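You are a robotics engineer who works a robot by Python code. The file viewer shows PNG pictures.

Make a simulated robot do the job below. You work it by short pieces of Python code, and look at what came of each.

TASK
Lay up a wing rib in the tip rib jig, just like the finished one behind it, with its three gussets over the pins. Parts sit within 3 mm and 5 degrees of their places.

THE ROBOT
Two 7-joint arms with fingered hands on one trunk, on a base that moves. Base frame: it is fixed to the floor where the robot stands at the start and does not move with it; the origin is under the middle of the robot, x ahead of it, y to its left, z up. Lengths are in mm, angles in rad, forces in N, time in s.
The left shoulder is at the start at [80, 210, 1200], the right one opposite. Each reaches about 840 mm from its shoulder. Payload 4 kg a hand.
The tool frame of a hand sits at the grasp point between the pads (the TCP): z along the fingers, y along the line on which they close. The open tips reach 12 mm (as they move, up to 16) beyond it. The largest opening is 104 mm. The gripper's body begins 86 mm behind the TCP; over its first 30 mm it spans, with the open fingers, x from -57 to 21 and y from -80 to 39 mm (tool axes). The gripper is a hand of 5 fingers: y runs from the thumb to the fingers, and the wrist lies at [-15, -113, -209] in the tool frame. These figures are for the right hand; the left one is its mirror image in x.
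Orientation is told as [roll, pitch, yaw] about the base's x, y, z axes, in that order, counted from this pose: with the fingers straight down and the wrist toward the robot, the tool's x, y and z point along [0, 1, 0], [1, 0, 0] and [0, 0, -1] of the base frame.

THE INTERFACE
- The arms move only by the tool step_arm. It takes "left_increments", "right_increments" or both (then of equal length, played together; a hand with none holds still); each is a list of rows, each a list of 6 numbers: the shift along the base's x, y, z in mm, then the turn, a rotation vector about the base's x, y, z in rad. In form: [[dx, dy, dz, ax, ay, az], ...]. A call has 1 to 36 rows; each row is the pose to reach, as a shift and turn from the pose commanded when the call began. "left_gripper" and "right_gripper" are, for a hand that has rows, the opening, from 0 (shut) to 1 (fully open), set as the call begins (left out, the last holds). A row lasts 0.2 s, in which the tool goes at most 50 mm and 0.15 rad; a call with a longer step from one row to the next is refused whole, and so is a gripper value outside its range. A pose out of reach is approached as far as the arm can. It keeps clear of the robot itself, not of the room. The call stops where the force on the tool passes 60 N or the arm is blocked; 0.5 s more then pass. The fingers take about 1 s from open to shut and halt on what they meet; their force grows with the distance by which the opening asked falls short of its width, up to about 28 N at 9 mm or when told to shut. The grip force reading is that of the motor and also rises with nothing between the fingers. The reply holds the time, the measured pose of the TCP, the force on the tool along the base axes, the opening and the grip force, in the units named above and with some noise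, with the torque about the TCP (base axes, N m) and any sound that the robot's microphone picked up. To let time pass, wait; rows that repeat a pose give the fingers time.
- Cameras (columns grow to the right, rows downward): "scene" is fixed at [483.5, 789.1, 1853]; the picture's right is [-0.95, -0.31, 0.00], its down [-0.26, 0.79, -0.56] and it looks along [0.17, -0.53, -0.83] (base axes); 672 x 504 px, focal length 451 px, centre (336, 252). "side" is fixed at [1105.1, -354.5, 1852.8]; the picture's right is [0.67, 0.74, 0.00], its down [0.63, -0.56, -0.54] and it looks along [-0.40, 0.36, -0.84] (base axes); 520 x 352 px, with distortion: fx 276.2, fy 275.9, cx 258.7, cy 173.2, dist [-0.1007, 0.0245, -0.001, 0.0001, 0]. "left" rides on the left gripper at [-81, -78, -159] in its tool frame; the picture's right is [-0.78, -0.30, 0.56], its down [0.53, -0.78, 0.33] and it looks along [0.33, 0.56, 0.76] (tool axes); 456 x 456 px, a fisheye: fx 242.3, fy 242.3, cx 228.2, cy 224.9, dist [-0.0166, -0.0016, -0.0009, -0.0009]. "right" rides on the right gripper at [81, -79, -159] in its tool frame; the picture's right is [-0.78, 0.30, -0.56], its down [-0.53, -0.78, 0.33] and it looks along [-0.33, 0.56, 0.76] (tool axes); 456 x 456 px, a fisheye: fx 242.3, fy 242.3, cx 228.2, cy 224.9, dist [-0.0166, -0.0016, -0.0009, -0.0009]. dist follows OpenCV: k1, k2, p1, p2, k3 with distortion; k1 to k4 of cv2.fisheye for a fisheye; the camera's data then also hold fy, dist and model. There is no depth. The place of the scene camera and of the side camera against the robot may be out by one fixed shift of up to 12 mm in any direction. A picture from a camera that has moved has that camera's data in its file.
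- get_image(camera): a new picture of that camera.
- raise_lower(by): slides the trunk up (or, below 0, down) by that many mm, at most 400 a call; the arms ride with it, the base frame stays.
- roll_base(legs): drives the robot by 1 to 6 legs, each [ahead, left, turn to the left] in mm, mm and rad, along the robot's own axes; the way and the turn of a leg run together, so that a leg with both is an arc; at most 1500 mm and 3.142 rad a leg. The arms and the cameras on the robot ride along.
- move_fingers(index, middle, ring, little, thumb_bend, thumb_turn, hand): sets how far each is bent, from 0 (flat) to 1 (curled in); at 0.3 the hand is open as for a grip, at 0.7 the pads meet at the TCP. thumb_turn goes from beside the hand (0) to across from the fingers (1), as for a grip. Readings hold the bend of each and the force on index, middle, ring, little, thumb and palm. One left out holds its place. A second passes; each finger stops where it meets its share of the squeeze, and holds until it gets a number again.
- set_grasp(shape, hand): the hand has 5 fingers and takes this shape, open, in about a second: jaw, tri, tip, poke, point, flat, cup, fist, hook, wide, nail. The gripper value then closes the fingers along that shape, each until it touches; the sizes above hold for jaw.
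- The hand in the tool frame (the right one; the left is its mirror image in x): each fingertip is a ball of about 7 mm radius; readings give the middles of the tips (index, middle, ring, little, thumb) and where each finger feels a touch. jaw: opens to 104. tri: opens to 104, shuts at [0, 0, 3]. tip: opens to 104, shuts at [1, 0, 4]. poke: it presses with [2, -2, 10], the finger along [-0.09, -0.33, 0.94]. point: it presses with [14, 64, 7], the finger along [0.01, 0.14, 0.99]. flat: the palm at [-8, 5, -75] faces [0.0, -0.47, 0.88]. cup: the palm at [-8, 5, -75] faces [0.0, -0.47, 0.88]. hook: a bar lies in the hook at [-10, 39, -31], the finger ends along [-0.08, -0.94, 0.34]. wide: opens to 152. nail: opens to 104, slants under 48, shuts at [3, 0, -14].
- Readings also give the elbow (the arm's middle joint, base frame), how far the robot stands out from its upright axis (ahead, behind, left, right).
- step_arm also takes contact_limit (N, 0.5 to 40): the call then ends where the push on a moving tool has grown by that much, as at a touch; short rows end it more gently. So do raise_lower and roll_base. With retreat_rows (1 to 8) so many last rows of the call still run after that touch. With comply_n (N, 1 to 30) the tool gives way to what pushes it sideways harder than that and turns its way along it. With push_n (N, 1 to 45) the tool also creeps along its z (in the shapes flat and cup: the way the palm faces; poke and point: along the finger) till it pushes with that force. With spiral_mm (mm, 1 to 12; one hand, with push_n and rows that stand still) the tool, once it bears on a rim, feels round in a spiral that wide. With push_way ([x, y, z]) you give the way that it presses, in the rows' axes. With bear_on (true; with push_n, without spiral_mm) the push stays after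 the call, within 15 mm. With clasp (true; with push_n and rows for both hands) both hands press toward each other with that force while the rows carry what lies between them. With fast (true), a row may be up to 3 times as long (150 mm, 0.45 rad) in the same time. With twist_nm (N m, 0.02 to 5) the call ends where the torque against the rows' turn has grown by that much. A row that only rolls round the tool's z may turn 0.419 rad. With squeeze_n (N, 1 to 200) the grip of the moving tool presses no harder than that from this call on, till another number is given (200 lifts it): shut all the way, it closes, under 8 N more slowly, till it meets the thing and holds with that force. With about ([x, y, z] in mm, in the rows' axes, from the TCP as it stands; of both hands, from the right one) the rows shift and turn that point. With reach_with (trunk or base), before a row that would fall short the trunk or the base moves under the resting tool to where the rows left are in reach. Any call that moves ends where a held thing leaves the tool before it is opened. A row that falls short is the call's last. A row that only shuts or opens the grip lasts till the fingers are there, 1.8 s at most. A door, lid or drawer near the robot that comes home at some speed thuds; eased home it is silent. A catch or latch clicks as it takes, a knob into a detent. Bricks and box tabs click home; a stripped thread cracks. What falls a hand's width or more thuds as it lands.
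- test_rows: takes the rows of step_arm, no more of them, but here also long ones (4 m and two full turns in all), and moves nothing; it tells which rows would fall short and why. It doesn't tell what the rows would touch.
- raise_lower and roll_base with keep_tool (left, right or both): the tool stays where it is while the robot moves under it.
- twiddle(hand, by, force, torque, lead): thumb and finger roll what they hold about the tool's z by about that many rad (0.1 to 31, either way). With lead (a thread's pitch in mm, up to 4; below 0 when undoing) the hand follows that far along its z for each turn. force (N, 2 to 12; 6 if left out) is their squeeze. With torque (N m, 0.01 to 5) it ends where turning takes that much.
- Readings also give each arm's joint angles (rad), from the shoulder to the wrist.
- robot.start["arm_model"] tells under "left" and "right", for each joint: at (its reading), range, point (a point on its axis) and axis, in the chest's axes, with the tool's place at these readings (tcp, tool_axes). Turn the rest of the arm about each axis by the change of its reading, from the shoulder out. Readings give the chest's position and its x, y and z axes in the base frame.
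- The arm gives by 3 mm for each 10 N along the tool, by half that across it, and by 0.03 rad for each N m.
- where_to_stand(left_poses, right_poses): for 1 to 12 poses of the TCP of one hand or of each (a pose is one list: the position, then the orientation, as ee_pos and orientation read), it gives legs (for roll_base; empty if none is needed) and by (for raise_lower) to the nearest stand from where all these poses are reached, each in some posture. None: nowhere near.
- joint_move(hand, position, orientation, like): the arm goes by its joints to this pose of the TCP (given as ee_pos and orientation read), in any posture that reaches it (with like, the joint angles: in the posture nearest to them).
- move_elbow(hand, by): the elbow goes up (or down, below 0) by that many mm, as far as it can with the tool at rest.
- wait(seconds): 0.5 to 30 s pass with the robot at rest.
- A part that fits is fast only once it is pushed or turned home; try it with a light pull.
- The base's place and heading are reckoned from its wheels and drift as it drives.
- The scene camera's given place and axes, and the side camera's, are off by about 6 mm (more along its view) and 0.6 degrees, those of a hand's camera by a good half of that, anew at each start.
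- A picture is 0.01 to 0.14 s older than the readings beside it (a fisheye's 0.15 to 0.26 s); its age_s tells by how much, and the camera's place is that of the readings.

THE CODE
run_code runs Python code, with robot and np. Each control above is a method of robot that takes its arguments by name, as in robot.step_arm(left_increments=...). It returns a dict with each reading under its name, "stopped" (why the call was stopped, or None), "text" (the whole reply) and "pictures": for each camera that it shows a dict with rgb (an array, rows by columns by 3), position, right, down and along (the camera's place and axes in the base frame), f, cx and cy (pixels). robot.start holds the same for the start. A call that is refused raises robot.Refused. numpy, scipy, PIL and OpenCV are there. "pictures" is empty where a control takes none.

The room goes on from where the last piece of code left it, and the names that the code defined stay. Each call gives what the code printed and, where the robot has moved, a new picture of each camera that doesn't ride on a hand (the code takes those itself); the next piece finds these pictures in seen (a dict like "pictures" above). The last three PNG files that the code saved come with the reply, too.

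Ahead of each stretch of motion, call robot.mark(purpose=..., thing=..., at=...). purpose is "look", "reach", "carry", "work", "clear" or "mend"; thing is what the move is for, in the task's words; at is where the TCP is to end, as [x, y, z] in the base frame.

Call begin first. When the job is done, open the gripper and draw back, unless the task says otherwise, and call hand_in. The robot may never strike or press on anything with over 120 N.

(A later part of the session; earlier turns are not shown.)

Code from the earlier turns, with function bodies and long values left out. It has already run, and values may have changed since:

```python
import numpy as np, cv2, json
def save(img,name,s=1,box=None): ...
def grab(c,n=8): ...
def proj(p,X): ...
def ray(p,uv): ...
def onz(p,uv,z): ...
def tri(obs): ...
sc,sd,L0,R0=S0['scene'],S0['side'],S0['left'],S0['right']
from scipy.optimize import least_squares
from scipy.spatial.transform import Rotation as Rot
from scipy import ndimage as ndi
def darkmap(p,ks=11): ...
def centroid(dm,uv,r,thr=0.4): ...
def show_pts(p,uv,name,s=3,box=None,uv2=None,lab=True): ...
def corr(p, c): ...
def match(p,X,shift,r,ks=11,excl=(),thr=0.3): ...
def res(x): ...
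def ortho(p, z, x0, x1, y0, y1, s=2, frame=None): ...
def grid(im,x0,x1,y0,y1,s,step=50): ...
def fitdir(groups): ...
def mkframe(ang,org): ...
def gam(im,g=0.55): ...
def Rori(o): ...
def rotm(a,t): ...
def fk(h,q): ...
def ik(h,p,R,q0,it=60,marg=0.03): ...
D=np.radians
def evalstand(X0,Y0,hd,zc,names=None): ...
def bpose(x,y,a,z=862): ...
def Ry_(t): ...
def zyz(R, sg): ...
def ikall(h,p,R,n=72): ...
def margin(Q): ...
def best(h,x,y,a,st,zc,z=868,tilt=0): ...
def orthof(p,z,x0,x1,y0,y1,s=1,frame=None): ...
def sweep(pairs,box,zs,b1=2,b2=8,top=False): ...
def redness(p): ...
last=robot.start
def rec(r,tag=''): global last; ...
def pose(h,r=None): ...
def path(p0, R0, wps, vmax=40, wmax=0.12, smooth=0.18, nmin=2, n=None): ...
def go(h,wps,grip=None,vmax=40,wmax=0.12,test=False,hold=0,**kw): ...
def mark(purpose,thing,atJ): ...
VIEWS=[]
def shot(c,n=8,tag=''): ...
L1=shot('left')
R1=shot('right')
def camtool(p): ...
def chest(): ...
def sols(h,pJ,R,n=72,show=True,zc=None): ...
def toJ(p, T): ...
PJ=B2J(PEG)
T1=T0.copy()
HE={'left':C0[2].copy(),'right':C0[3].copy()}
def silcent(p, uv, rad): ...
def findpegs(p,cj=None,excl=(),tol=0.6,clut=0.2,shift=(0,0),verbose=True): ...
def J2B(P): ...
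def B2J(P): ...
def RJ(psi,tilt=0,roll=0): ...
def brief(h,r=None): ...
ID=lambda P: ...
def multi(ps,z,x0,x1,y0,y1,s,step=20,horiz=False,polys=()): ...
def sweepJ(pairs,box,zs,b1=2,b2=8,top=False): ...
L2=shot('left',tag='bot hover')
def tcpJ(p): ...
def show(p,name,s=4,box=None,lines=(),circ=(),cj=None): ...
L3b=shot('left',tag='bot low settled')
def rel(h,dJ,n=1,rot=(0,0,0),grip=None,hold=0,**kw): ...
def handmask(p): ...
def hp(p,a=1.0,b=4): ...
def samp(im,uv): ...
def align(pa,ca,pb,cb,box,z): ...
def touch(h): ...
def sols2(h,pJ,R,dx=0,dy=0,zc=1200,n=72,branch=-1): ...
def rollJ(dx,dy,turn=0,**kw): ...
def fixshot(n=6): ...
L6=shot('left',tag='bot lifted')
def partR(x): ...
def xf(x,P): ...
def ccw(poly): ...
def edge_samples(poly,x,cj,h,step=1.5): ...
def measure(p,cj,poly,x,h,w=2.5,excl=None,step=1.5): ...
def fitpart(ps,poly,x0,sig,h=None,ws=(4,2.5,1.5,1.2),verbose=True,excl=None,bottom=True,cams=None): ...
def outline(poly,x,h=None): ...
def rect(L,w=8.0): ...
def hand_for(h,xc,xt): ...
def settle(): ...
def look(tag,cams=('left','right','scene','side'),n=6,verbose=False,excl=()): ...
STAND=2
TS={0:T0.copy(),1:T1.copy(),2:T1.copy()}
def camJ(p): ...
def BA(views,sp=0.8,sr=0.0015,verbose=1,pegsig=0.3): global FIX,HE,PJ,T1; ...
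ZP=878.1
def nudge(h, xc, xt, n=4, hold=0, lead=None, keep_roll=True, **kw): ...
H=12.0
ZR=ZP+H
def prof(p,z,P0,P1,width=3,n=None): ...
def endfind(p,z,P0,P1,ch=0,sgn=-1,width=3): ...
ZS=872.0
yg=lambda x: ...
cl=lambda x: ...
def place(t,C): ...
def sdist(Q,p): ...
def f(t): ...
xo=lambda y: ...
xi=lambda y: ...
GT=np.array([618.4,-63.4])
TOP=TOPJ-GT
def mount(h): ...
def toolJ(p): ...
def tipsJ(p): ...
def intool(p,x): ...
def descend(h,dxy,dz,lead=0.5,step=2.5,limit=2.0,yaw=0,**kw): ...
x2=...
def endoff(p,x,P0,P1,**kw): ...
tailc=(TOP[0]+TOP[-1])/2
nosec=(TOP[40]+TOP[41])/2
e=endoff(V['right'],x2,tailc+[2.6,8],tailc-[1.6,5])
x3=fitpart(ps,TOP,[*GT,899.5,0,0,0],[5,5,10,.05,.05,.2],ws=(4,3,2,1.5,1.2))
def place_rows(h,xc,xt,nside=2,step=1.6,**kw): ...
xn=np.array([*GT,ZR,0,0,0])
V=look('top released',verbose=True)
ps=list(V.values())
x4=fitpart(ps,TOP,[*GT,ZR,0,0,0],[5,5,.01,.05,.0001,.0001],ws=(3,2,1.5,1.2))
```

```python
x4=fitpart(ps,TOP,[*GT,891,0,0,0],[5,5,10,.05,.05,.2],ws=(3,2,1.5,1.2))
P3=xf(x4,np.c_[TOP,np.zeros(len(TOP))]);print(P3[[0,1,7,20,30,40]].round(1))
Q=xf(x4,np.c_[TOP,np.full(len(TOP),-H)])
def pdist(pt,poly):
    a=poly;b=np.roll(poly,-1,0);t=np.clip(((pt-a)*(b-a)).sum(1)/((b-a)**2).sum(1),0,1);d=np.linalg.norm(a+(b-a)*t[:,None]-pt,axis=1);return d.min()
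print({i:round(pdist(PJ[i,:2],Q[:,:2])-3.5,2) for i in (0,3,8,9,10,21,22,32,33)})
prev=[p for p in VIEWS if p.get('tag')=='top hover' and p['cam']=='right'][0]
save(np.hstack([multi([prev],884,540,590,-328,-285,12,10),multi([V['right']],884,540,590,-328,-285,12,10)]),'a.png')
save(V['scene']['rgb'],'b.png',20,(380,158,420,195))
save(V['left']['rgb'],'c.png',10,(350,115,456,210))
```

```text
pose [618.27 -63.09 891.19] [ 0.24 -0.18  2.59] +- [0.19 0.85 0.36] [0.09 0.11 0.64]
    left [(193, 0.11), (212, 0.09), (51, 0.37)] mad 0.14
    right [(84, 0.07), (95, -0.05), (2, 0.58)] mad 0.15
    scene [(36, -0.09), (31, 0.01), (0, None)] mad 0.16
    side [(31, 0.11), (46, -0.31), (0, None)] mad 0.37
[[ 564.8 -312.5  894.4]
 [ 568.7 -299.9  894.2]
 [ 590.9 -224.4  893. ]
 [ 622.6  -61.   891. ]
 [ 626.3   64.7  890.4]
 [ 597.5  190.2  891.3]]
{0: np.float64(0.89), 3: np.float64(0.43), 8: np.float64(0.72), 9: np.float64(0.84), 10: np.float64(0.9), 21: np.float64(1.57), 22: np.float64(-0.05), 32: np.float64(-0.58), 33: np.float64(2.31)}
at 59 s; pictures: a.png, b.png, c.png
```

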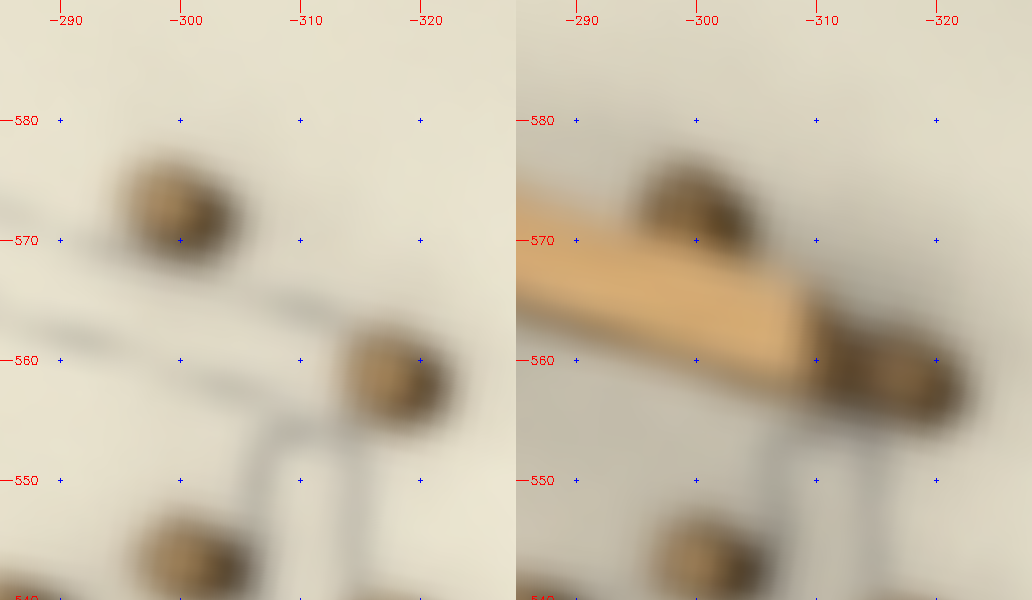

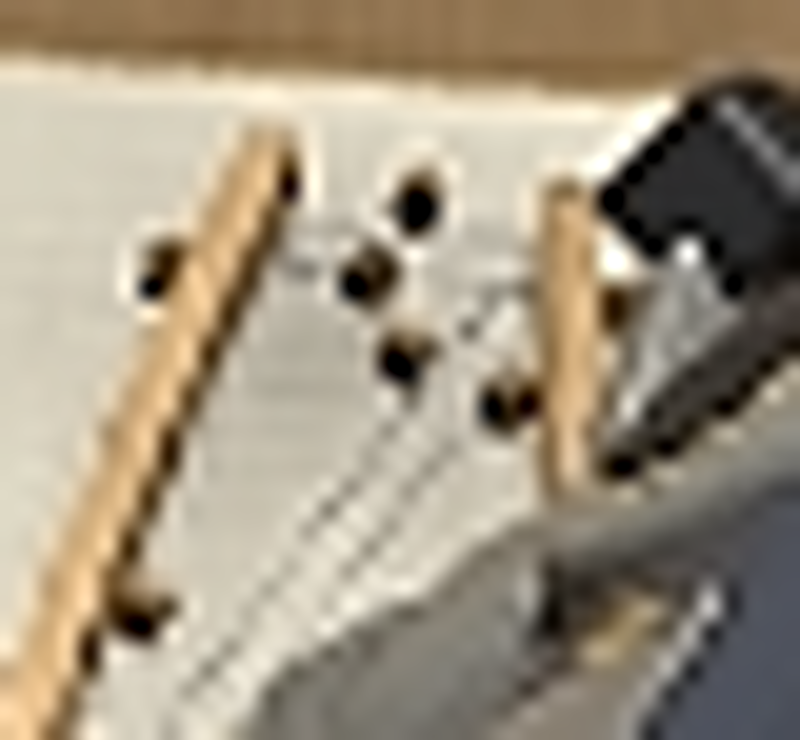

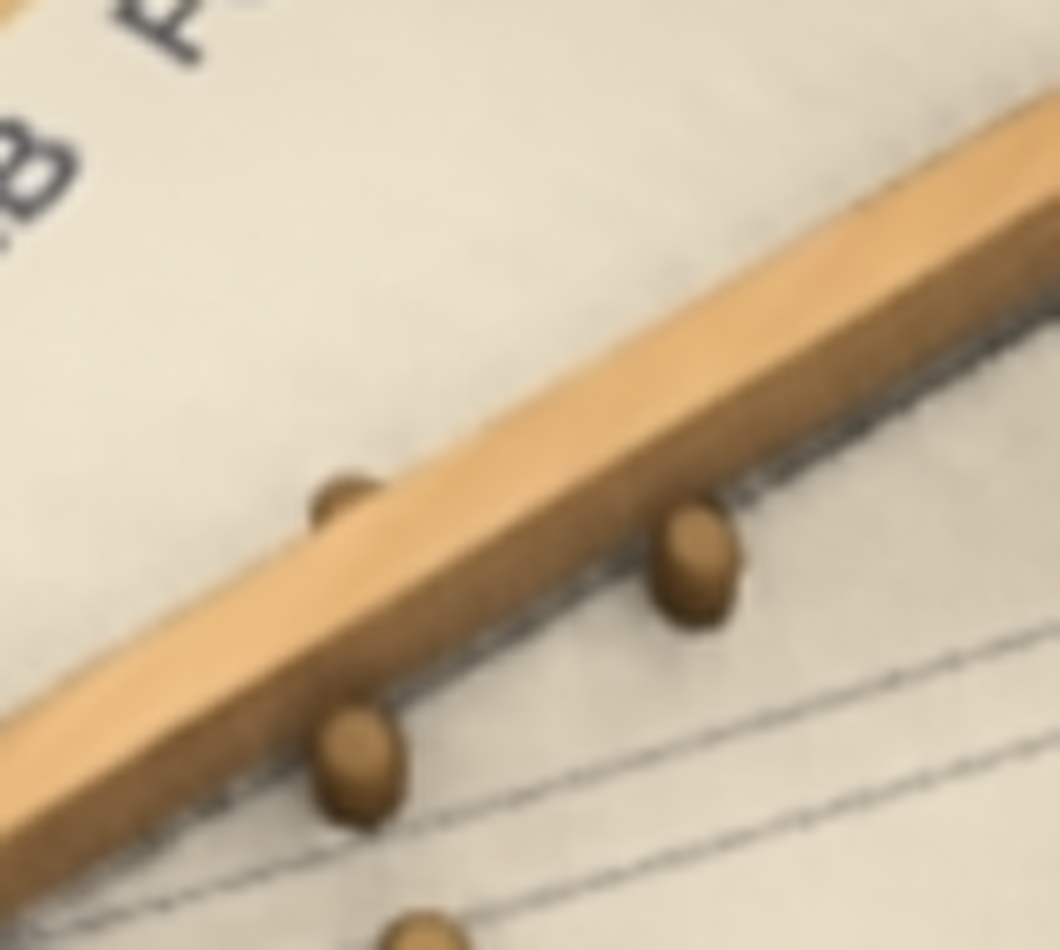

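```python
mark('mend','top cap strip',[578,-245,902])
r=rel('left',[0,-3,19],2)
yp=-245;xp=(xo(yp)+xi(yp))/2;print(xp)
wp=[([xp-4,yp,913],RJ(-15))]
t=go('left',wp,test=True)
r=go('left',wp,grip=0.0,squeeze_n=4,vmax=35,hold=1);brief('left')
V=look('top press hover',cams=('left','right'),verbose=True)
print(toolJ(V['left'])[0],tipsJ(V['left'])[[0,1,4]])
save(V['left']['rgb'],'a.png',3,(130,80,456,400));save(V['right']['rgb'],'b.png',6,(30,80,170,240))
```

```text
580.4508513256674
7 every row is in reach
left fingertips at the last pose, as now bent (base frame): [[634.0, -118.0, 908.0], [635.0, -100.0, 908.0], [610.0, -83.0, 967.0], [609.0, -72.0, 974.0], [599.0, -108.0, 909.0]]
left t 61.6 J [ 574.6 -245.3  913.6] ori [ -0.23   0.11 -15.35] F [-0.8, -0.3, 0.8] open 0.0 grip 3.7 stop None
   q [-0.703, 1.489, -1.698, 0.822, 0.942, -1.405, 1.611] elbowJ [ 547.   89. 1168.] chest [188.0, 173.5, 1190.7]
   tips [[-8.4, 3.5, 4.0], [9.1, 3.1, 3.2], [25.8, -5.3, -62.5], [35.9, -7.1, -68.3], [-0.3, -5.8, 2.9]] ff [0.0, 0.0, 0.0, 0.0, 0.1, 0.0]
left top press hover pegs [ 1  4  6 11 14] rms 0.19 c [-0.716 -0.176 -0.807 -0.004 -0.003 -0.003]
right top press hover pegs [1 4 6] rms 0.06 c [-0.613  0.797 -0.171 -0.001 -0.001 -0.   ]
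[ 575.001 -245.081  913.805] [[ 576.207 -254.101  909.807]
 [ 580.331 -237.088  910.584]
 [ 569.311 -243.878  910.921]]
at 62 s; pictures: scene, side, a.png, b.png
```

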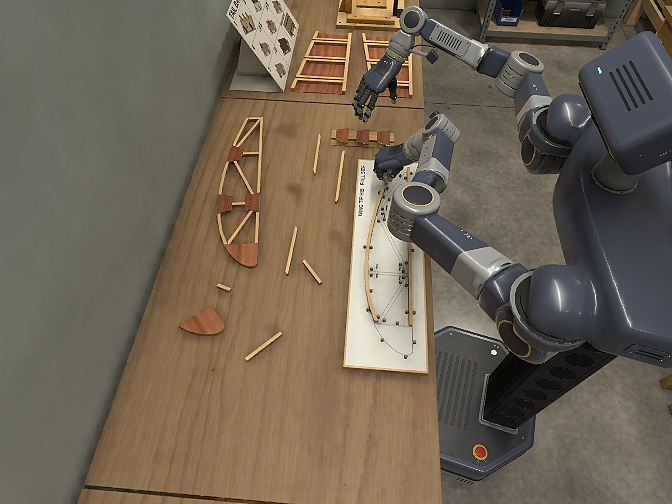

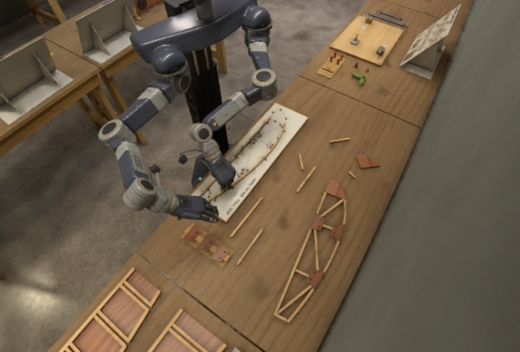

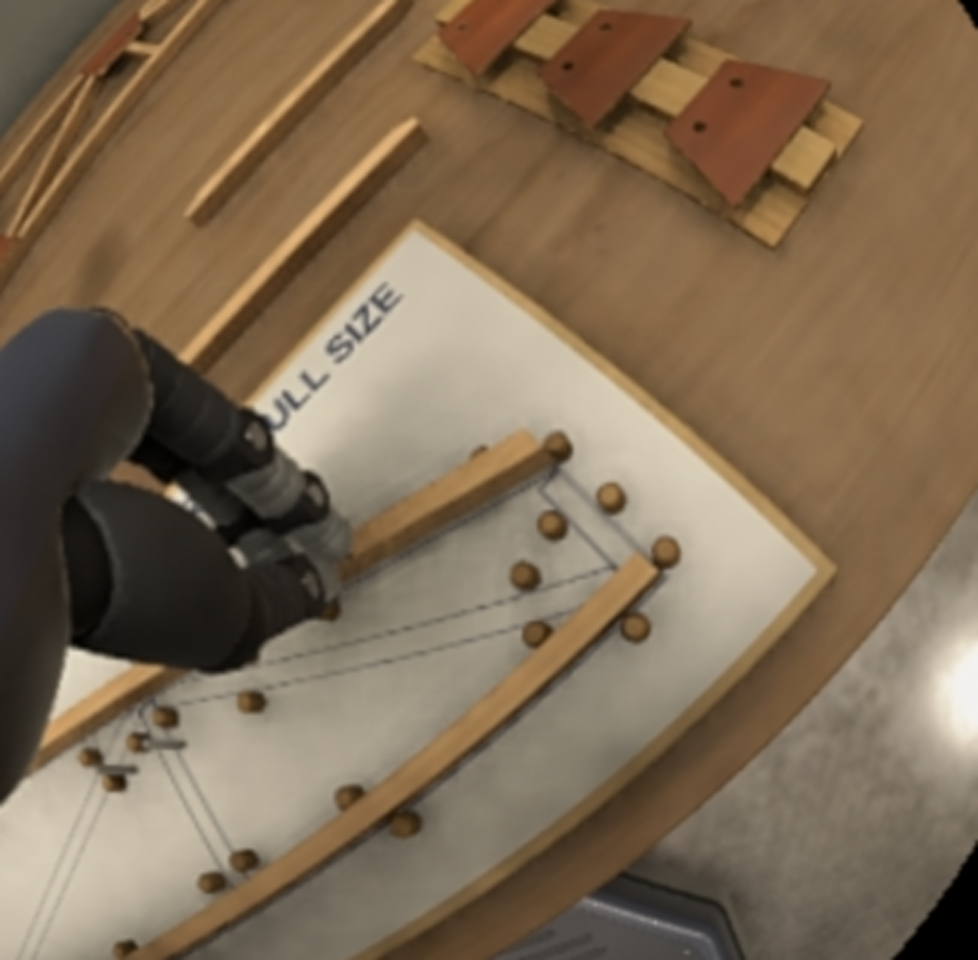

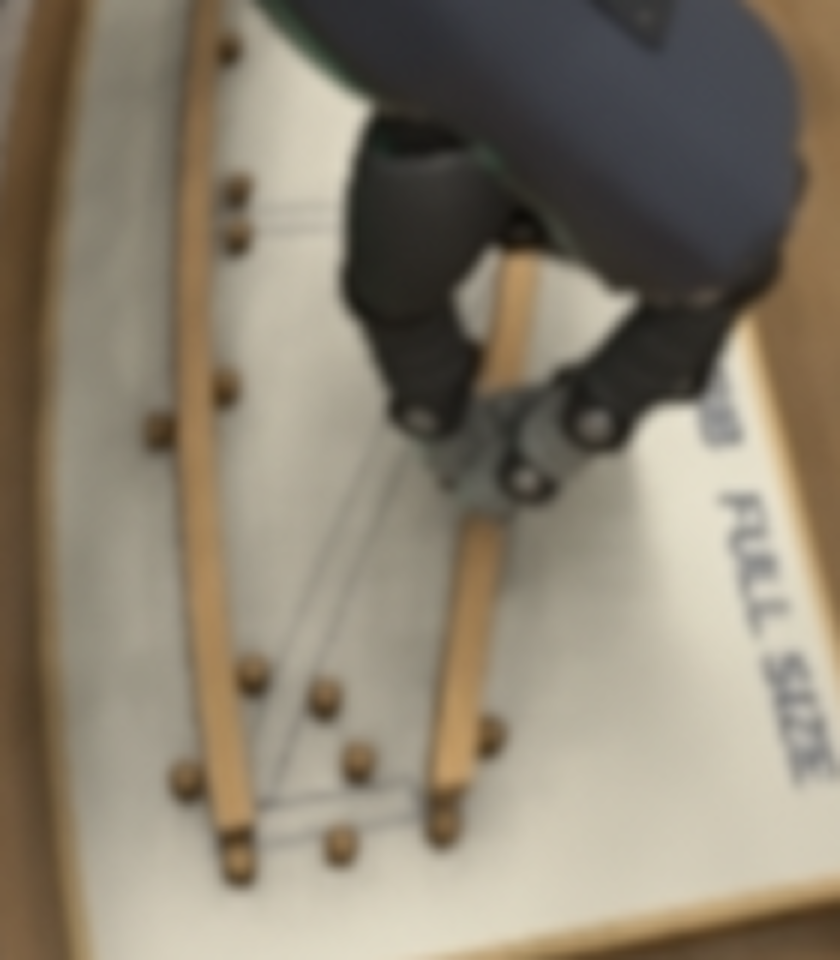

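```python
Rz=Rot.from_euler('z',T1[3]).as_matrix()
dd=[(1,0,-2.5),(2.2,0,-5),(2.2,0,-7),(2.1,0.15,-8.5),(2.0,0.3,-10),(1.9,0.45,-11.5),(1.8,0.6,-13),(1.8,0.6,-14.5)]
r=rec(robot.step_arm(left_increments=[[*(Rz@np.array(d)).round(3).tolist(),0,0,0] for d in dd],contact_limit=5));brief('left');touch('left')
V2=look('top pressed',cams=('left','right','scene'),verbose=True)
print(toolJ(V2['left'])[0])
save(np.hstack([V['left']['rgb'][190:320,230:380],V2['left']['rgb'][190:320,230:380]]),'a.png',5);save(np.hstack([V['right']['rgb'][150:235,55:135],V2['right']['rgb'][150:235,55:135]]),'b.png',8)
```

```text
left t 63.4 J [ 577.5 -245.8  903. ] ori [ -0.46  -0.23 -15.35] F [0.8, -1.0, 5.1] open 0.0 grip 4.1 stop None
   q [-0.707, 1.459, -1.714, 0.801, 0.927, -1.372, 1.621] elbowJ [ 545.   92. 1169.] chest [187.3, 173.5, 1197.9]
   tips [[-8.6, 2.5, 4.7], [9.1, 3.1, 3.2], [25.8, -5.3, -62.5], [35.9, -7.1, -68.3], [-0.3, -5.8, 2.9]] ff [6.6, 0.0, 0.0, 0.0, 0.0, 0.0]
['left_ft_torque: [-0.04, -0.04, 0.0]', 'left_touch: [[-9.0, 3.5, 8.6], -, -, -, -]'] []
left top pressed pegs [ 4  6 11 14] rms 0.16 c [-0.17   1.632 -0.32  -0.002 -0.     0.   ]
right top pressed pegs [1 4 6] rms 0.12 c [-0.634  0.634  0.151 -0.001 -0.     0.   ]
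[ 577.615 -245.441  903.595]
at 63 s; pictures: scene, side, a.png, b.png
```

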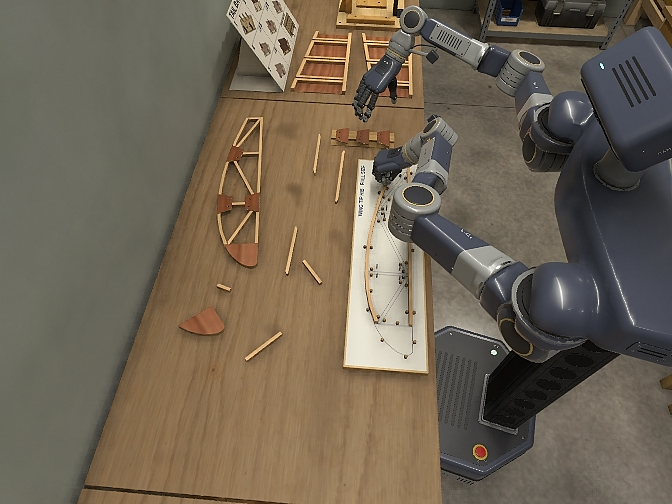

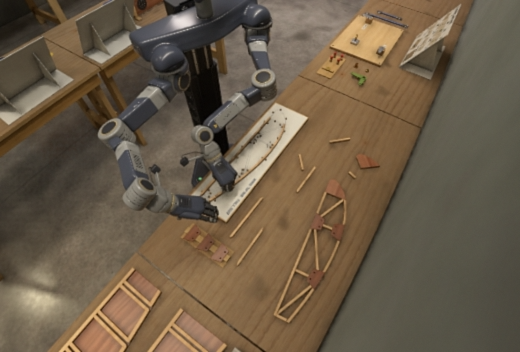

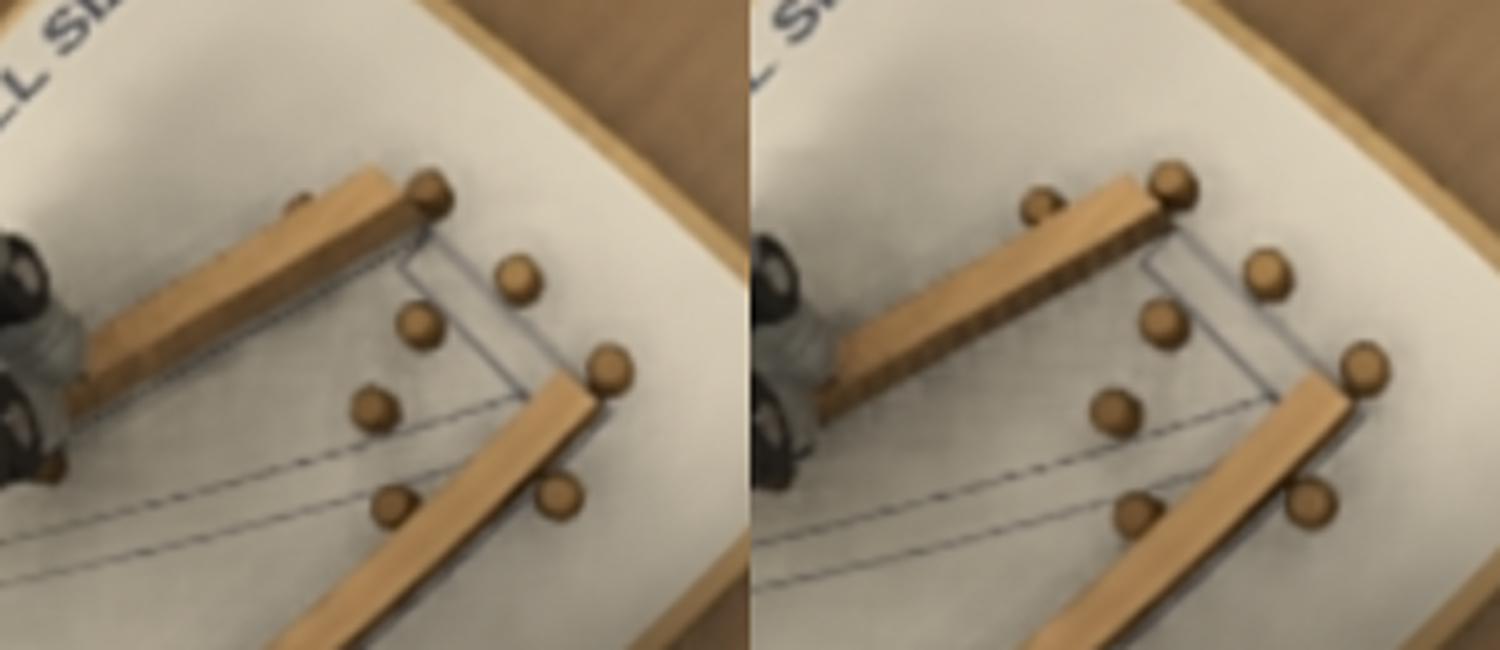

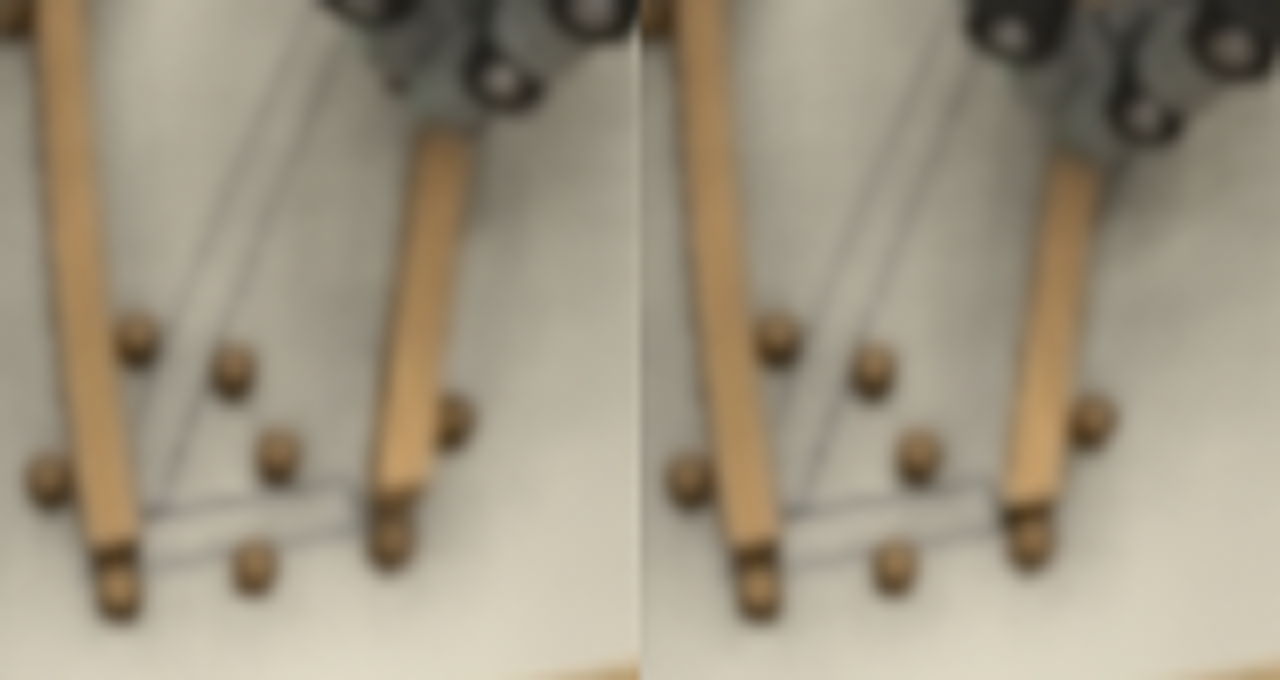

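```python
PEGSH=np.array([3.5,4.0,7.0,2.0])  # r, cylinder height, full height, top r
def coef(p):
    if 'coef' not in p: p['coef']=[ndi.spline_filter(p['f32'][:,:,c].astype(np.float64)) for c in range(3)]
    return p['coef']
aa=np.linspace(0,2*np.pi,48,endpoint=False);RING=np.c_[np.cos(aa),np.sin(aa)]
def pegedges(p,cj,w=1.5,sh=None,nd=16):
    sh=PEGSH if sh is None else sh
    loc=np.vstack([np.c_[RING*sh[0],np.zeros(48)],np.c_[RING*sh[0],np.full(48,sh[1])],np.c_[RING*sh[3],np.full(48,sh[2])]])
    ph=np.linspace(0,2*np.pi,nd,endpoint=False);N=np.c_[np.cos(ph),np.sin(ph)];rows=[]
    for i in range(42):
        d=PJ[i]-cj['position'];dist=np.linalg.norm(d)
        if d@cj['along']/dist<0.45 or p['f']*3.5/dist<1.9: continue
        uv=proj(cj,loc+[*PJ[i,:2],ZP]);j=np.argmax(uv@N.T,0)
        for k in range(nd): rows.append((i,j[k],*uv[j[k]],*N[k]))
    if not rows: return np.zeros((0,6))
    A=np.array(rows);ok=(A[:,2:4].min(1)>4)&(A[:,2:4].max(1)<451)&(np.hypot(A[:,2]-228,A[:,3]-226)<253);A=A[ok]
    ts=np.arange(-w-2.2,w+2.21,0.1);U=A[:,None,2:4]+A[:,None,4:6]*ts[None,:,None]
    pr=np.stack([ndi.map_coordinates(c,[U[...,1],U[...,0]],order=3,prefilter=False,mode='nearest') for c in coef(p)],-1)
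    g=ndi.gaussian_filter1d(pr[...,2],3,axis=1,order=1)*10;g[:,np.abs(ts)>w+.11]=-1;out=[]
    for a,pp,gg in zip(A,pr,g):
        j=np.argmax(gg)
        if abs(ts[j])>w or gg[j]<10: continue
        ci,co=pp[j-16],pp[j+20]
        if (co[0]-co[2])/co[0]>0.26 or co[2]<80 or (ci[0]-ci[2])/(ci[0]+1)<0.3 or ci[2]>0.7*co[2]: continue
        d=ts[j]+0.05*(gg[j-1]-gg[j+1])/(gg[j-1]-2*gg[j]+gg[j+1]);out.append((a[0],a[1],*(a[2:4]+a[4:6]*d),*a[4:6]))
    return np.array(out).reshape(-1,6)
def pegpts(E,sh):
    i,j=E[:,0].astype(int),E[:,1].astype(int);lv=j//48
    return np.c_[PJ[i,:2]+RING[j%48]*np.where(lv==2,sh[3],sh[0])[:,None],ZP+np.array([0,sh[1],sh[2]])[lv]]
def pnp(p,c0=None,ws=(3,2,1.2),verbose=True,shape=False):
    global PEGSH
    base=toJ(corr(p,HE[p['cam']]),TS[p.get('stand',STAND)]);cj=c0 or p.get('J') or base
    Rb=np.array([base['right'],base['down'],base['along']]).T;Rc=np.array([cj['right'],cj['down'],cj['along']]).T
    c=np.r_[Rb.T@(cj['position']-base['position']),Rot.from_matrix(Rb.T@Rc).as_rotvec(),0]
    for w in ws:
        E=pegedges(p,corr(base,c),w)
        if len(E)<12: print('few pegs');return cj
        X=pegpts(E,PEGSH)
        f=lambda c:np.r_[(((proj(corr(base,c),X)-E[:,2:4])*E[:,4:6]).sum(1)+c[6])/0.3,c[:3]/1.2,c[3:6]/0.002,c[6]/0.2]
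        for it in range(5):
            r=f(c);Jm=np.array([(f(c+e)-r)/np.linalg.norm(e) for e in np.diag([.01,.01,.01,1e-5,1e-5,1e-5,.01])]).T
            wt=1/(1+(r/max(1,w/1.2))**2);wt[-7:]=1;A=(Jm.T*wt)@Jm;c=c-np.linalg.solve(A,(Jm.T*wt)@r)
    if verbose: print(p['cam'],p.get('tag'),'pegs',len(set(E[:,0])),'pts',len(E),'mad',np.median(np.abs(f(c)[:-7])*0.3).round(2),c[:3].round(2),(c[3:6]*1000).round(1),c[6].round(2))
    p['E']=E;return corr(base,c)
close=[p for p in VIEWS if p['cam']=='left' and p.get('tag') in('bot down','top hover jig','top down','top released','top press hover','top pressed','bot low jig')]
for rep in range(2):
    cs=[pnp(p,verbose=False) for p in close]
    def f(y):
        return np.concatenate([((proj(corr(c,y[4+6*k:10+6*k]),pegpts(p['E'],y[:4]))-p['E'][:,2:4])*p['E'][:,4:6]).sum(1)/0.3 for k,(p,c) in enumerate(zip(close,cs))]+[(y[:4]-[3.5,4,7,2])/[1,1.5,1,.7],(y[4:].reshape(-1,6)/[1,1,1,.002,.002,.002]).ravel()])
    s=least_squares(f,np.r_[PEGSH,np.zeros(6*len(close))],loss='soft_l1',x_scale='jac');PEGSH=s.x[:4];print(PEGSH)
for p in close:
    c=pnp(p);t=toolJ(p)[0];p2=dict(p);p2['J']=c;print('     tool shift',(toolJ(p2)[0]-t).round(2))
```

```text
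[3.816 5.387 7.05  2.752]
[3.841 5.459 7.071 2.701]
left bot low jig pegs 23 pts 241 mad 0.19 [ 0.54 -0.99 -0.11] [ 0.1  0.1 -0.6] -0.05
     tool shift [-0.23 -0.04 -0.25]
left bot down pegs 20 pts 234 mad 0.17 [-0.73  0.2   0.07] [-0.6  0.1 -0.5] -0.01
     tool shift [-0.38 -0.02 -0.05]
left top hover jig pegs 33 pts 388 mad 0.21 [ 0.85 -0.56 -0.74] [-0.1 -2.2 -0.3] -0.05
     tool shift [-0.02  0.13 -0.2 ]
left top down pegs 30 pts 339 mad 0.21 [-0.32  0.24  0.99] [-2.1  0.1 -0.1] -0.01
     tool shift [-0.14  0.13  0.17]
left top released pegs 30 pts 341 mad 0.2 [-0.88  1.3  -0.02] [-0.7 -0.4  1.2] -0.02
     tool shift [-0.19  0.13  0.28]
left top press hover pegs 28 pts 298 mad 0.18 [ 0.   -0.11  0.29] [-5.  -4.5 -1.2] -0.01
     tool shift [ 0.35  0.13 -1.08]
left top pressed pegs 28 pts 296 mad 0.19 [0.47 1.96 1.2 ] [-2.5 -1.6  1.8] -0.01
     tool shift [ 0.55  0.31 -1.46]
at 63 s; pictures: none, as the robot has not moved
```

```python
def look(tag,cams=('left','right','scene','side'),n=6,verbose=False):
    out={}
    for c in cams:
        if c in HE:
            p=shot(c,n,tag);p['stand']=STAND;c0=findpegs(p,verbose=False)
            p['J']=pnp(p,c0 if np.isfinite(p['uv'][:,0]).sum()>=8 else None,verbose=verbose,ws=(3,2,1.2,1.2))
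        else: p=grab(c,n)
        out[c]=p
    return out
ctr=np.array([540.,215.]);angs=np.radians(np.arange(-22,128,3.));rr={}
rg=lambda a:np.interp(np.degrees(a),[-22,0,20,40,60,80,100,110,120,128],[63,47,42,41,42,45,49,50,50,48])
views=[L1,L0,L6,[p for p in VIEWS if p.get('tag')=='top lifted'][0],L2,L3b]
pts=[]
for a in angs:
    u=np.array([np.cos(a),np.sin(a)])
    for p in views[:4]:
        X,v=prof(p,ZP,ctr+u*(rg(a)-6),ctr+u*(rg(a)+6),1.5);g=ndi.gaussian_filter1d(v[:,2],3)
        if g.min()<0.72*g.max(): continue
        g=g-np.linspace(g[0],g[-1],len(g));i=np.argmin(g)
        if g[i]<-5: pts.append((a,np.linalg.norm(X[i]-ctr)))
pts=np.array(pts);print(len(pts))
from scipy.interpolate import LSQUnivariateSpline
o=np.argsort(pts[:,0]);pts=pts[o];w=np.ones(len(pts))
for it in range(5):
    sp=LSQUnivariateSpline(pts[:,0]+np.arange(len(pts))*1e-9,pts[:,1],np.radians([10,50,90]),w=w);e=sp(pts[:,0])-pts[:,1];w=1/np.sqrt(1+(e/0.3)**2)
print(np.median(np.abs(e)))
an=np.radians(np.arange(-26,132,0.1));cv_=ctr+sp(an)[:,None]*np.c_[np.cos(an),np.sin(an)];cv_=cv_[(cv_[:,1]>=191)&(cv_[:,0]>=510.2)]
NOSEJ=np.vstack([[510.2,191],cv_[np.linspace(0,len(cv_)-1,24).astype(int)]]);print(NOSEJ.round(1))
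m=cv2.moments(NOSEJ.astype(np.float32));GN=np.array([m['m10'],m['m01']])/m['m00'];print(GN,m['m00'])
NOSE=NOSEJ-GN
print({i:round(pdist(PJ[i,:2],NOSEJ),2) for i in (38,39,40,41)})
a0=D(41);c0=np.array([990.5,174.5])-Rot.from_euler('z',a0).apply([*NOSE[0],0])[:2]
xn=fitpart([sc,L1,sd],NOSE,[*c0,ZS,a0,0,0],[4,4,.01,.06,.0001,.0001],ws=(3,2,1.5,1.2))
save(np.hstack([multi([L1],ZP,495,615,170,280,5,10,polys=[NOSEJ])]+[multi([p],ZS,940,1060,160,270,5,10,polys=[xf(xn,np.c_[NOSE,np.zeros(len(NOSE))])]) for p in (sc,L1)]),'a.png')
```

```text
99
0.26147845726567454
[[510.2 191. ]
 [598.4 191.1]
 [594.5 199.6]
 [590.8 206.7]
 [587.3 212.7]
 [584.1 217.9]
 [581.1 222.4]
 [578.2 226.5]
 [575.3 230.1]
 [572.5 233.6]
 [569.7 236.8]
 [566.9 239.8]
 [564.  242.8]
 [560.8 245.7]
 [557.5 248.4]
 [554.  251. ]
 [550.1 253.5]
 [545.9 256. ]
 [541.3 258.3]
 [536.2 260.4]
 [530.6 262. ]
 [524.8 262.4]
 [519.  261.4]
 [514.  258.7]
 [510.2 254. ]]
[545.014 220.811] 4542.1471344032325
{38: np.float64(4.27), 39: np.float64(4.06), 40: np.float64(4.29), 41: np.float64(5.03)}
pose [995.49 218.36 872.  ] [41.46  0.    0.  ] +- [0.45 0.35 0.01] [0.72 0.01 0.01]
    scene [(38, -0.39), (25, -0.16), (10, -0.38)] mad 0.29
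    left [(19, -0.65), (24, -0.08), (19, 0.25)] mad 0.25
    side [(13, 0.16), (20, -0.13), (0, None)] mad 0.27
at 63 s; pictures: a.png
```

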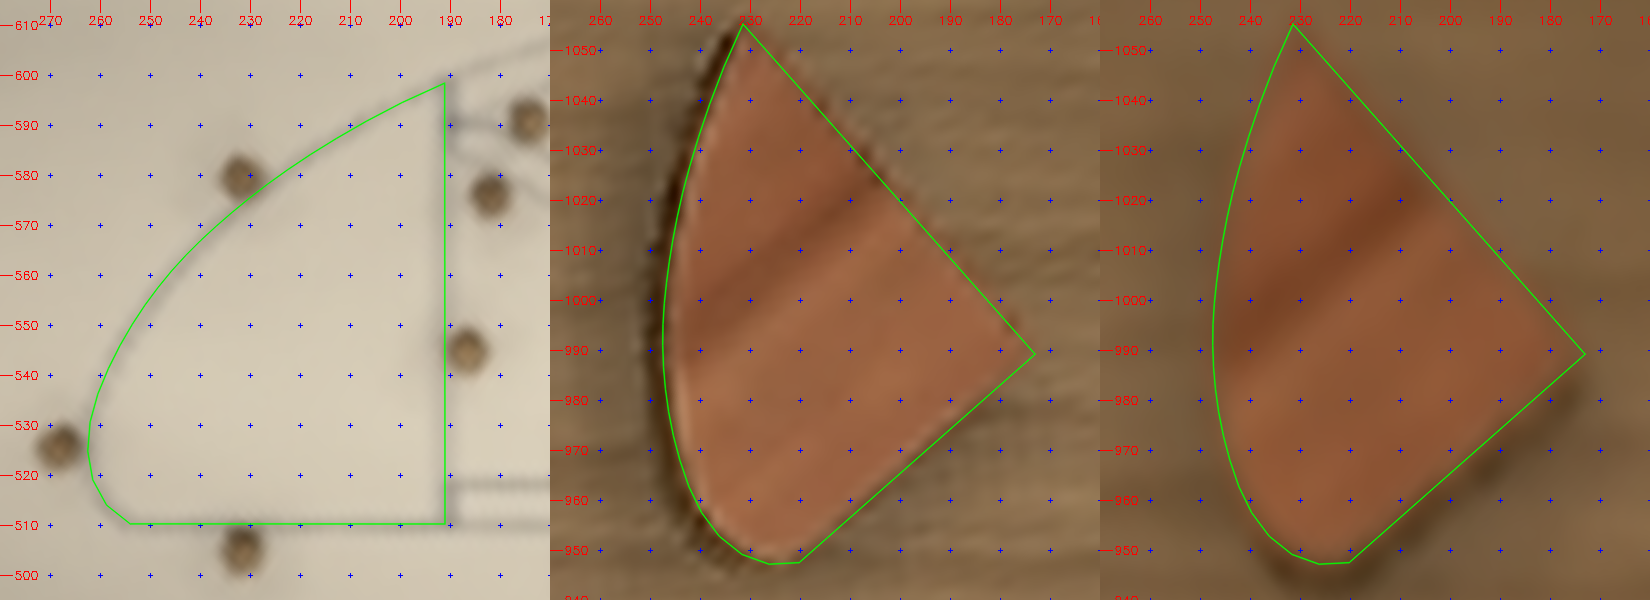

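```python
k=np.exp(-((NOSEJ[:,0]-527)/12)**2)*(NOSEJ[:,1]>250);NOSEJ[:,1]+=0.7*k;NOSE=NOSEJ-GN
JP={'left':{'noseP':(993,216,-67.6,0),'noseT':(542.5,221,-109,0),'v1P':(848,268,-41,0),'v1T':(568,51,-90,0),'d1P':(820,-7,-1,0),'d1T':(555,125,-28,0),'tailP0':(972,120,-104,0),'tailP10':(972,120,-104,10),'tailP20':(972,120,-104,20),'tailT':(536,-308,-90,0)}}
print(B2J(chest()[0]))
for dx,dy in ((50,0),(70,-30),(90,-40),(100,-60)):
    for zc in (1130,1200):
        print(dx,dy,zc,end=': ')
        for k,(x,y,a,tl) in JP['left'].items():
            s=sols2('left',[x,y,873 if 'P' in k else 891],RJ(a,tl),dx,dy,zc);print(k,'--' if s is None else round(s[2],2),end=' ')
        print()
    print('   ',sols2('left',[542.5,221,891],RJ(-109),dx,dy,1200))
```

```text
[ 227.705  131.884 1199.199]
50 0 1130: noseP 0.54 noseT 0.21 v1P 0.73 v1T 0.37 d1P 0.68 d1T 0.03 tailP0 -- tailP10 0.31 tailP20 0.67 tailT 0.8 
50 0 1200: noseP 0.44 noseT 0.3 v1P 0.74 v1T 0.44 d1P 0.77 d1T 0.13 tailP0 -- tailP10 0.14 tailP20 0.57 tailT 0.74 
    (array([ 1.546,  1.186, -1.949,  2.27 ,  1.559, -1.147, -0.978]), array([ 457.854,  591.76 , 1096.54 ]), np.float64(0.2956601301297188))
70 -30 1130: noseP 0.7 noseT 0.16 v1P 0.59 v1T 0.25 d1P 0.6 d1T -0.09 tailP0 0.08 tailP10 0.57 tailP20 0.83 tailT 0.88 
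70 -30 1200: noseP 0.61 noseT 0.25 v1P 0.61 v1T 0.33 d1P 0.69 d1T 0.04 tailP0 -- tailP10 0.46 tailP20 0.75 tailT 0.97 
    (array([ 1.612,  1.467, -2.1  ,  2.32 ,  1.73 , -0.908, -1.153]), array([ 464.687,  582.536, 1181.237]), np.float64(0.2460062417924096))
90 -40 1130: noseP 0.8 noseT 0.1 v1P 0.52 v1T 0.17 d1P 0.55 d1T -0.14 tailP0 0.41 tailP10 0.73 tailP20 0.84 tailT 0.87 
90 -40 1200: noseP 0.76 noseT 0.2 v1P 0.56 v1T 0.26 d1P 0.67 d1T 0.01 tailP0 0.28 tailP10 0.65 tailP20 0.89 tailT 1.0 
    (array([ 1.656,  1.566, -2.191,  2.37 ,  1.761, -0.812, -1.229]), array([ 472.636,  574.5  , 1212.486]), np.float64(0.19577001381562997))
100 -60 1130: noseP 0.8 noseT 0.1 v1P 0.45 v1T 0.1 d1P 0.55 d1T -0.2 tailP0 0.53 tailP10 0.73 tailP20 0.84 tailT 0.87 
100 -60 1200: noseP 0.82 noseT 0.19 v1P 0.54 v1T 0.2 d1P 0.65 d1T -0.04 tailP0 0.42 tailP10 0.74 tailP20 0.94 tailT 0.98 
    (array([ 1.657,  1.743, -2.301,  2.376,  1.942, -0.672, -1.451]), array([ 482.97 ,  547.459, 1266.838]), np.float64(0.19010403954384936))
at 63 s; pictures: none, as the robot has not moved
```

```python
def newstand():
    global STAND,T1
    TS[STAND+1]=TS[STAND].copy();STAND+=1;T1=TS[STAND]
cA,cB=np.array([532,191.]),np.array([553,251.7]);u=(cA-cB)/np.linalg.norm(cA-cB);gN=(cA+cB)/2-GN;psiN=np.degrees(np.arctan2(u[1],u[0]))
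gp=xf(xn,[[*gN,0]])[0];psi=psiN+np.degrees(xn[3]);print(gp,psi)
mark('reach','nose block',[gp[0],gp[1],873])
p,R=pose('left');pj=B2J(p)
wp=[(pj+[0,3,35],R,20),([680,-80,965],RJ(-30)),([890,225,955],RJ(psi))]
t=go('left',wp,test=True)
if 'every row' in t['text']:
    r=go('left',wp,grip=0.75,squeeze_n=12);brief('left')
    r=rec(robot.set_grasp(shape='tip',hand='left'))
    r=rollJ(80,-25,keep_tool='right');newstand();brief('left');brief('right')
    wp=[([gp[0],gp[1],930],RJ(psi)),([gp[0],gp[1],897],RJ(psi),18)]
    t=go('left',wp,test=True)
    if 'every row' in t['text']:
        r=go('left',wp,grip=0.78,hold=2);brief('left')
        V=look('nose hover',verbose=True)
        show(V['left'],'a.png',2,None,outline(NOSE,xn)[:1],circ=[(c,7.5) for c in tipsJ(V['left'])[[0,4]]])
```

```text
[993.253 217.1   872.   ] -67.62078433646224
18 every row is in reach
left fingertips at the last pose, as now bent (base frame): [[802.0, 418.0, 946.0], [817.0, 428.0, 947.0], [824.0, 445.0, 1012.0], [832.0, 452.0, 1018.0], [804.0, 430.0, 947.0]]
left t 67.5 J [890.  224.4 950.2] ori [  0.06   0.23 -67.26] F [0.1, -0.2, 0.5] open 77.8 grip 0.0 stop None
   q [0.78, 1.45, -1.478, 1.018, 1.866, -1.107, -0.805] elbowJ [ 600.  488. 1154.] chest [188.4, 176.9, 1191.3]
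   tips [[-9.3, 46.2, 3.9], [8.6, 45.4, 3.4], [24.8, -6.3, -55.1], [36.5, -8.5, -61.7], [-0.5, -47.4, 2.9]] ff [0.1, 0.1, 0.0, 0.0, 0.0, 0.0]
left t 70.6 J [971.5 201.9 951.1] ori [  0.     0.29 -67.03] F [0.2, -1.1, 0.3] open 95.1 grip 0.1 stop None
   q [0.78, 1.452, -1.478, 1.019, 1.866, -1.107, -0.801] elbowJ [ 682.  468. 1154.] chest [274.5, 172.1, 1190.7]
   tips [[0.3, 54.9, 3.1], [8.5, -2.6, -47.2], [24.8, -6.3, -55.1], [36.5, -8.5, -61.7], [-0.4, -59.6, 1.8]] ff [0.0, 0.1, 0.1, 0.0, 0.1, 0.0]
right t 70.6 J [ 615.2 -415.7 1011.2] ori [-0.11  0.11 44.87] F [-0.6, 1.0, -0.2] open 103.9 grip 0.1 stop None
   q [1.491, 1.438, -1.292, 1.349, 1.97, -1.55, -1.141] elbowJ [ 271. -399. 1145.] chest [274.5, 172.1, 1190.7]
   tips [[6.0, 57.2, 2.7], [-11.4, 58.5, 3.8], [-28.4, 58.8, 0.2], [-43.6, 57.0, -19.0], [0.0, -59.1, 1.5]] ff [0.1, 0.0, 0.0, 0.1, 0.0, 0.0]
5 every row is in reach
left fingertips at the last pose, as now bent (base frame): [[942.0, 396.0, 892.0], [915.0, 448.0, 942.0], [925.0, 461.0, 950.0], [933.0, 468.0, 957.0], [874.0, 488.0, 893.0]]
left t 72.2 J [994.4 215.6 896. ] ori [  0.     0.34 -67.77] F [0.4, -0.7, 0.8] open 89.7 grip 0.1 stop None
   q [0.71, 1.347, -1.452, 0.817, 1.852, -1.1, -0.984] elbowJ [ 688.  446. 1126.] chest [272.1, 171.9, 1191.6]
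   tips [[-0.6, 46.1, 5.8], [8.5, -2.6, -47.2], [25.4, -6.7, -55.3], [36.5, -8.5, -61.7], [-0.1, -48.9, 3.0]] ff [0.1, 0.0, 0.0, 0.0, 0.0, 0.0]
few pegs
right nose hover pegs 20 pts 252 mad 0.17 [-1.53  2.07  0.83] [ 0.5 -0.1  1.8] -0.32
at 73 s; pictures: scene, side, a.png
```

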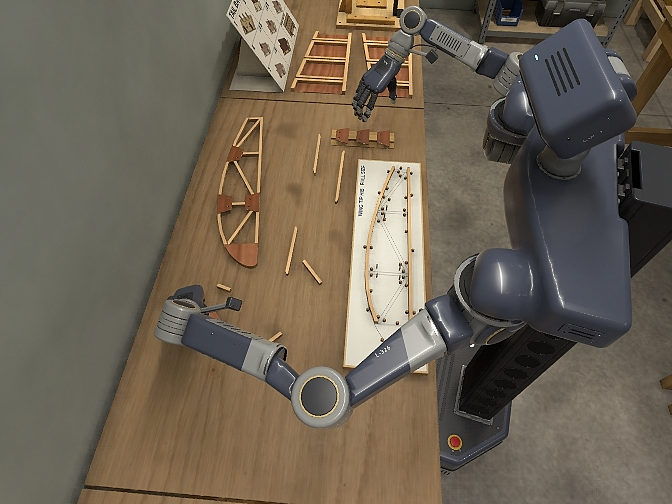

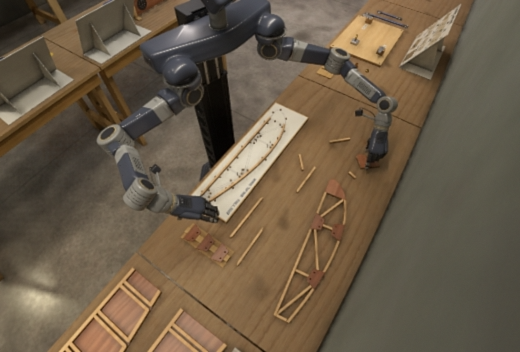

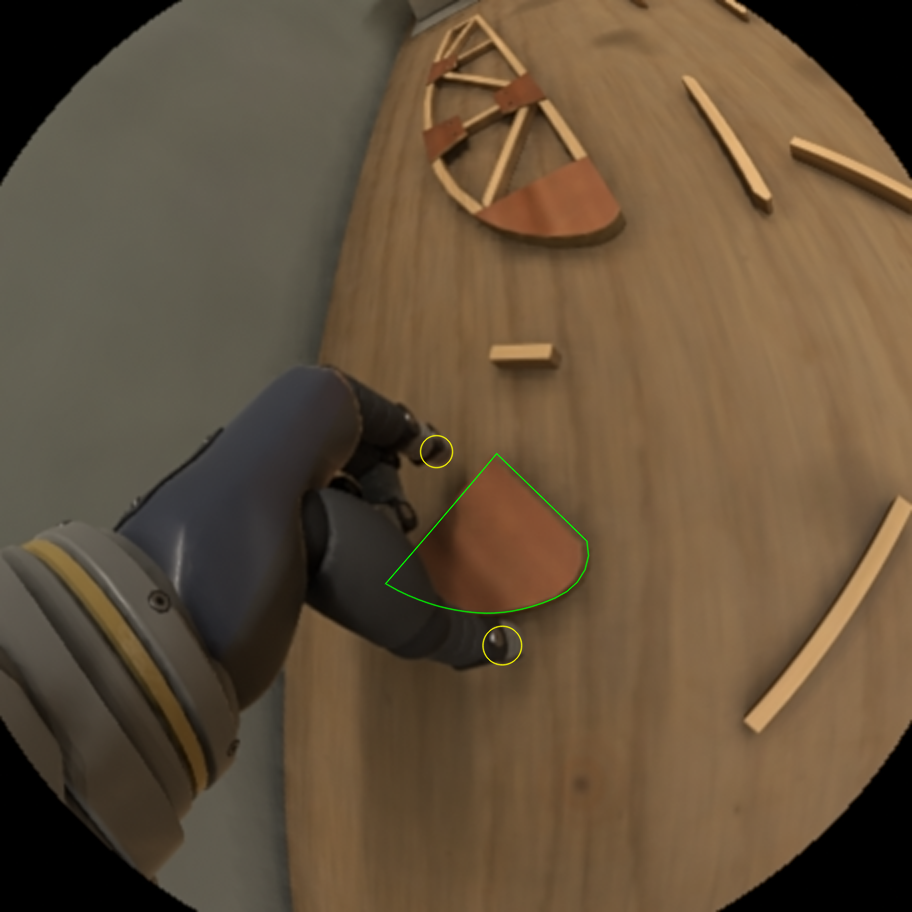

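```python
Vn=look('nose hover2',cams=('left',));pl=Vn['left']
print(last['left_opening'],last['left_fingertips'],toolJ(pl)[0])
def measure_red(p,cj,poly,x,h,w=2.5,excl=None,step=1.5):
    # top outline of a reddish plate, from the redness of the picture
    S=edge_samples(poly,x,cj,h,step);S=S[S[:,9]!=2];P3=xf(x,S[:,:3]);R=partR(x)
    uv=proj(cj,P3);tu=proj(cj,P3+S[:,3:6]@R.T*0.2)-uv;tu/=np.linalg.norm(tu,axis=1)[:,None]
    nu=np.c_[tu[:,1],-tu[:,0]];ou=proj(cj,P3+S[:,6:9]@R.T*0.2)-uv;nu*=np.sign((nu*ou).sum(1))[:,None]
    Hh,Ww=p['rgb'].shape[:2];ok=(uv[:,0]>4)&(uv[:,0]<Ww-5)&(uv[:,1]>4)&(uv[:,1]<Hh-5)
    if excl is not None: ok&=~excl(P3,uv)
    S,uv,nu,tu=S[ok],uv[ok],nu[ok],tu[ok]
    if len(S)==0: return np.zeros((0,15))
    ts=np.arange(-w-2.5,w+2.51,0.1);U=uv[:,None,:]+nu[:,None,:]*ts[None,:,None]
    pr=np.stack([ndi.map_coordinates(c,[U[...,1],U[...,0]],order=3,prefilter=False,mode='nearest') for c in coef(p)],-1)
    sig=-ndi.gaussian_filter1d(pr[...,0]*0.8-pr[...,1],3,axis=1,order=1)*10;res=[]
    for i in range(len(S)):
        s_=sig[i].copy();s_[np.abs(ts)>w+.11]=-99;j=np.argmax(s_)
        if abs(ts[j])>w or s_[j]<2.0: continue
        ci,co=pr[i,j-20],pr[i,j+22]
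        if ci[1]/ci[0]>0.70 or ci[0]<60: continue
        if (co[0]-co[2])/(co[0]+1)<0.25 and co[0]<125: continue
        d=ts[j]+0.05*(s_[j-1]-s_[j+1])/(s_[j-1]-2*s_[j]+s_[j+1])
        res.append((*S[i,:3],*(uv[i]+nu[i]*d),*nu[i],S[i,9],s_[j],d,*S[i,3:5],0,0,0))
    return np.array(res).reshape(-1,15)
measure_wood=measure
def fitred(*a,**k):
    global measure
    measure=measure_red
    try: return fitpart(*a,**k)
    finally: measure=measure_wood
xn2=fitred([pl],NOSE,xn,[4,4,.01,.06,.0001,.0001],ws=(4,3,2,1.5))
t,R=toolJ(pl);print('grip point in tool',R.T@(xf(xn2,[[*gN,0]])[0]-t),'psi',psiN+np.degrees(xn2[3]),np.degrees(np.arctan2(R[1,1],R[0,1])))
show(pl,'a.png',5,(170,160,310,345),outline(NOSE,xn2)[:1],circ=[(c,7.5) for c in tipsJ(pl)[[0,4]]])
save(np.hstack([multi([pl],ZS,945,1000,95,140,10,10),multi([pl],ZS,800,855,215,260,10,10),multi([pl],ZS,850,905,275,320,10,10)]),'b.png')
save(np.vstack([multi([pl],ZS,805,840,-95,80,7,10),multi([L1],ZS,805,840,-95,80,7,10),multi([R1],ZS,805,840,-95,80,7,10),multi([views[3]],ZS,805,840,-95,80,7,10)]),'c.png')
```

```text
few pegs
89.7 [[-0.6, 46.1, 5.8], [8.5, -2.6, -47.2], [25.4, -6.7, -55.3], [36.5, -8.5, -61.7], [-0.1, -48.9, 3.0]] [994.049 216.341 896.535]
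pose [998.19 218.86 872.  ] [41.15 -0.    0.  ] +- [0.17 0.18 0.01] [0.42 0.01 0.01]
    left [(27, 0.16), (81, 0.13), (0, None)] mad 0.31
grip point in tool [ 2.227 -0.277 24.539] psi -67.93656115241754 -67.5760028488368
at 73 s; pictures: a.png, b.png, c.png
```

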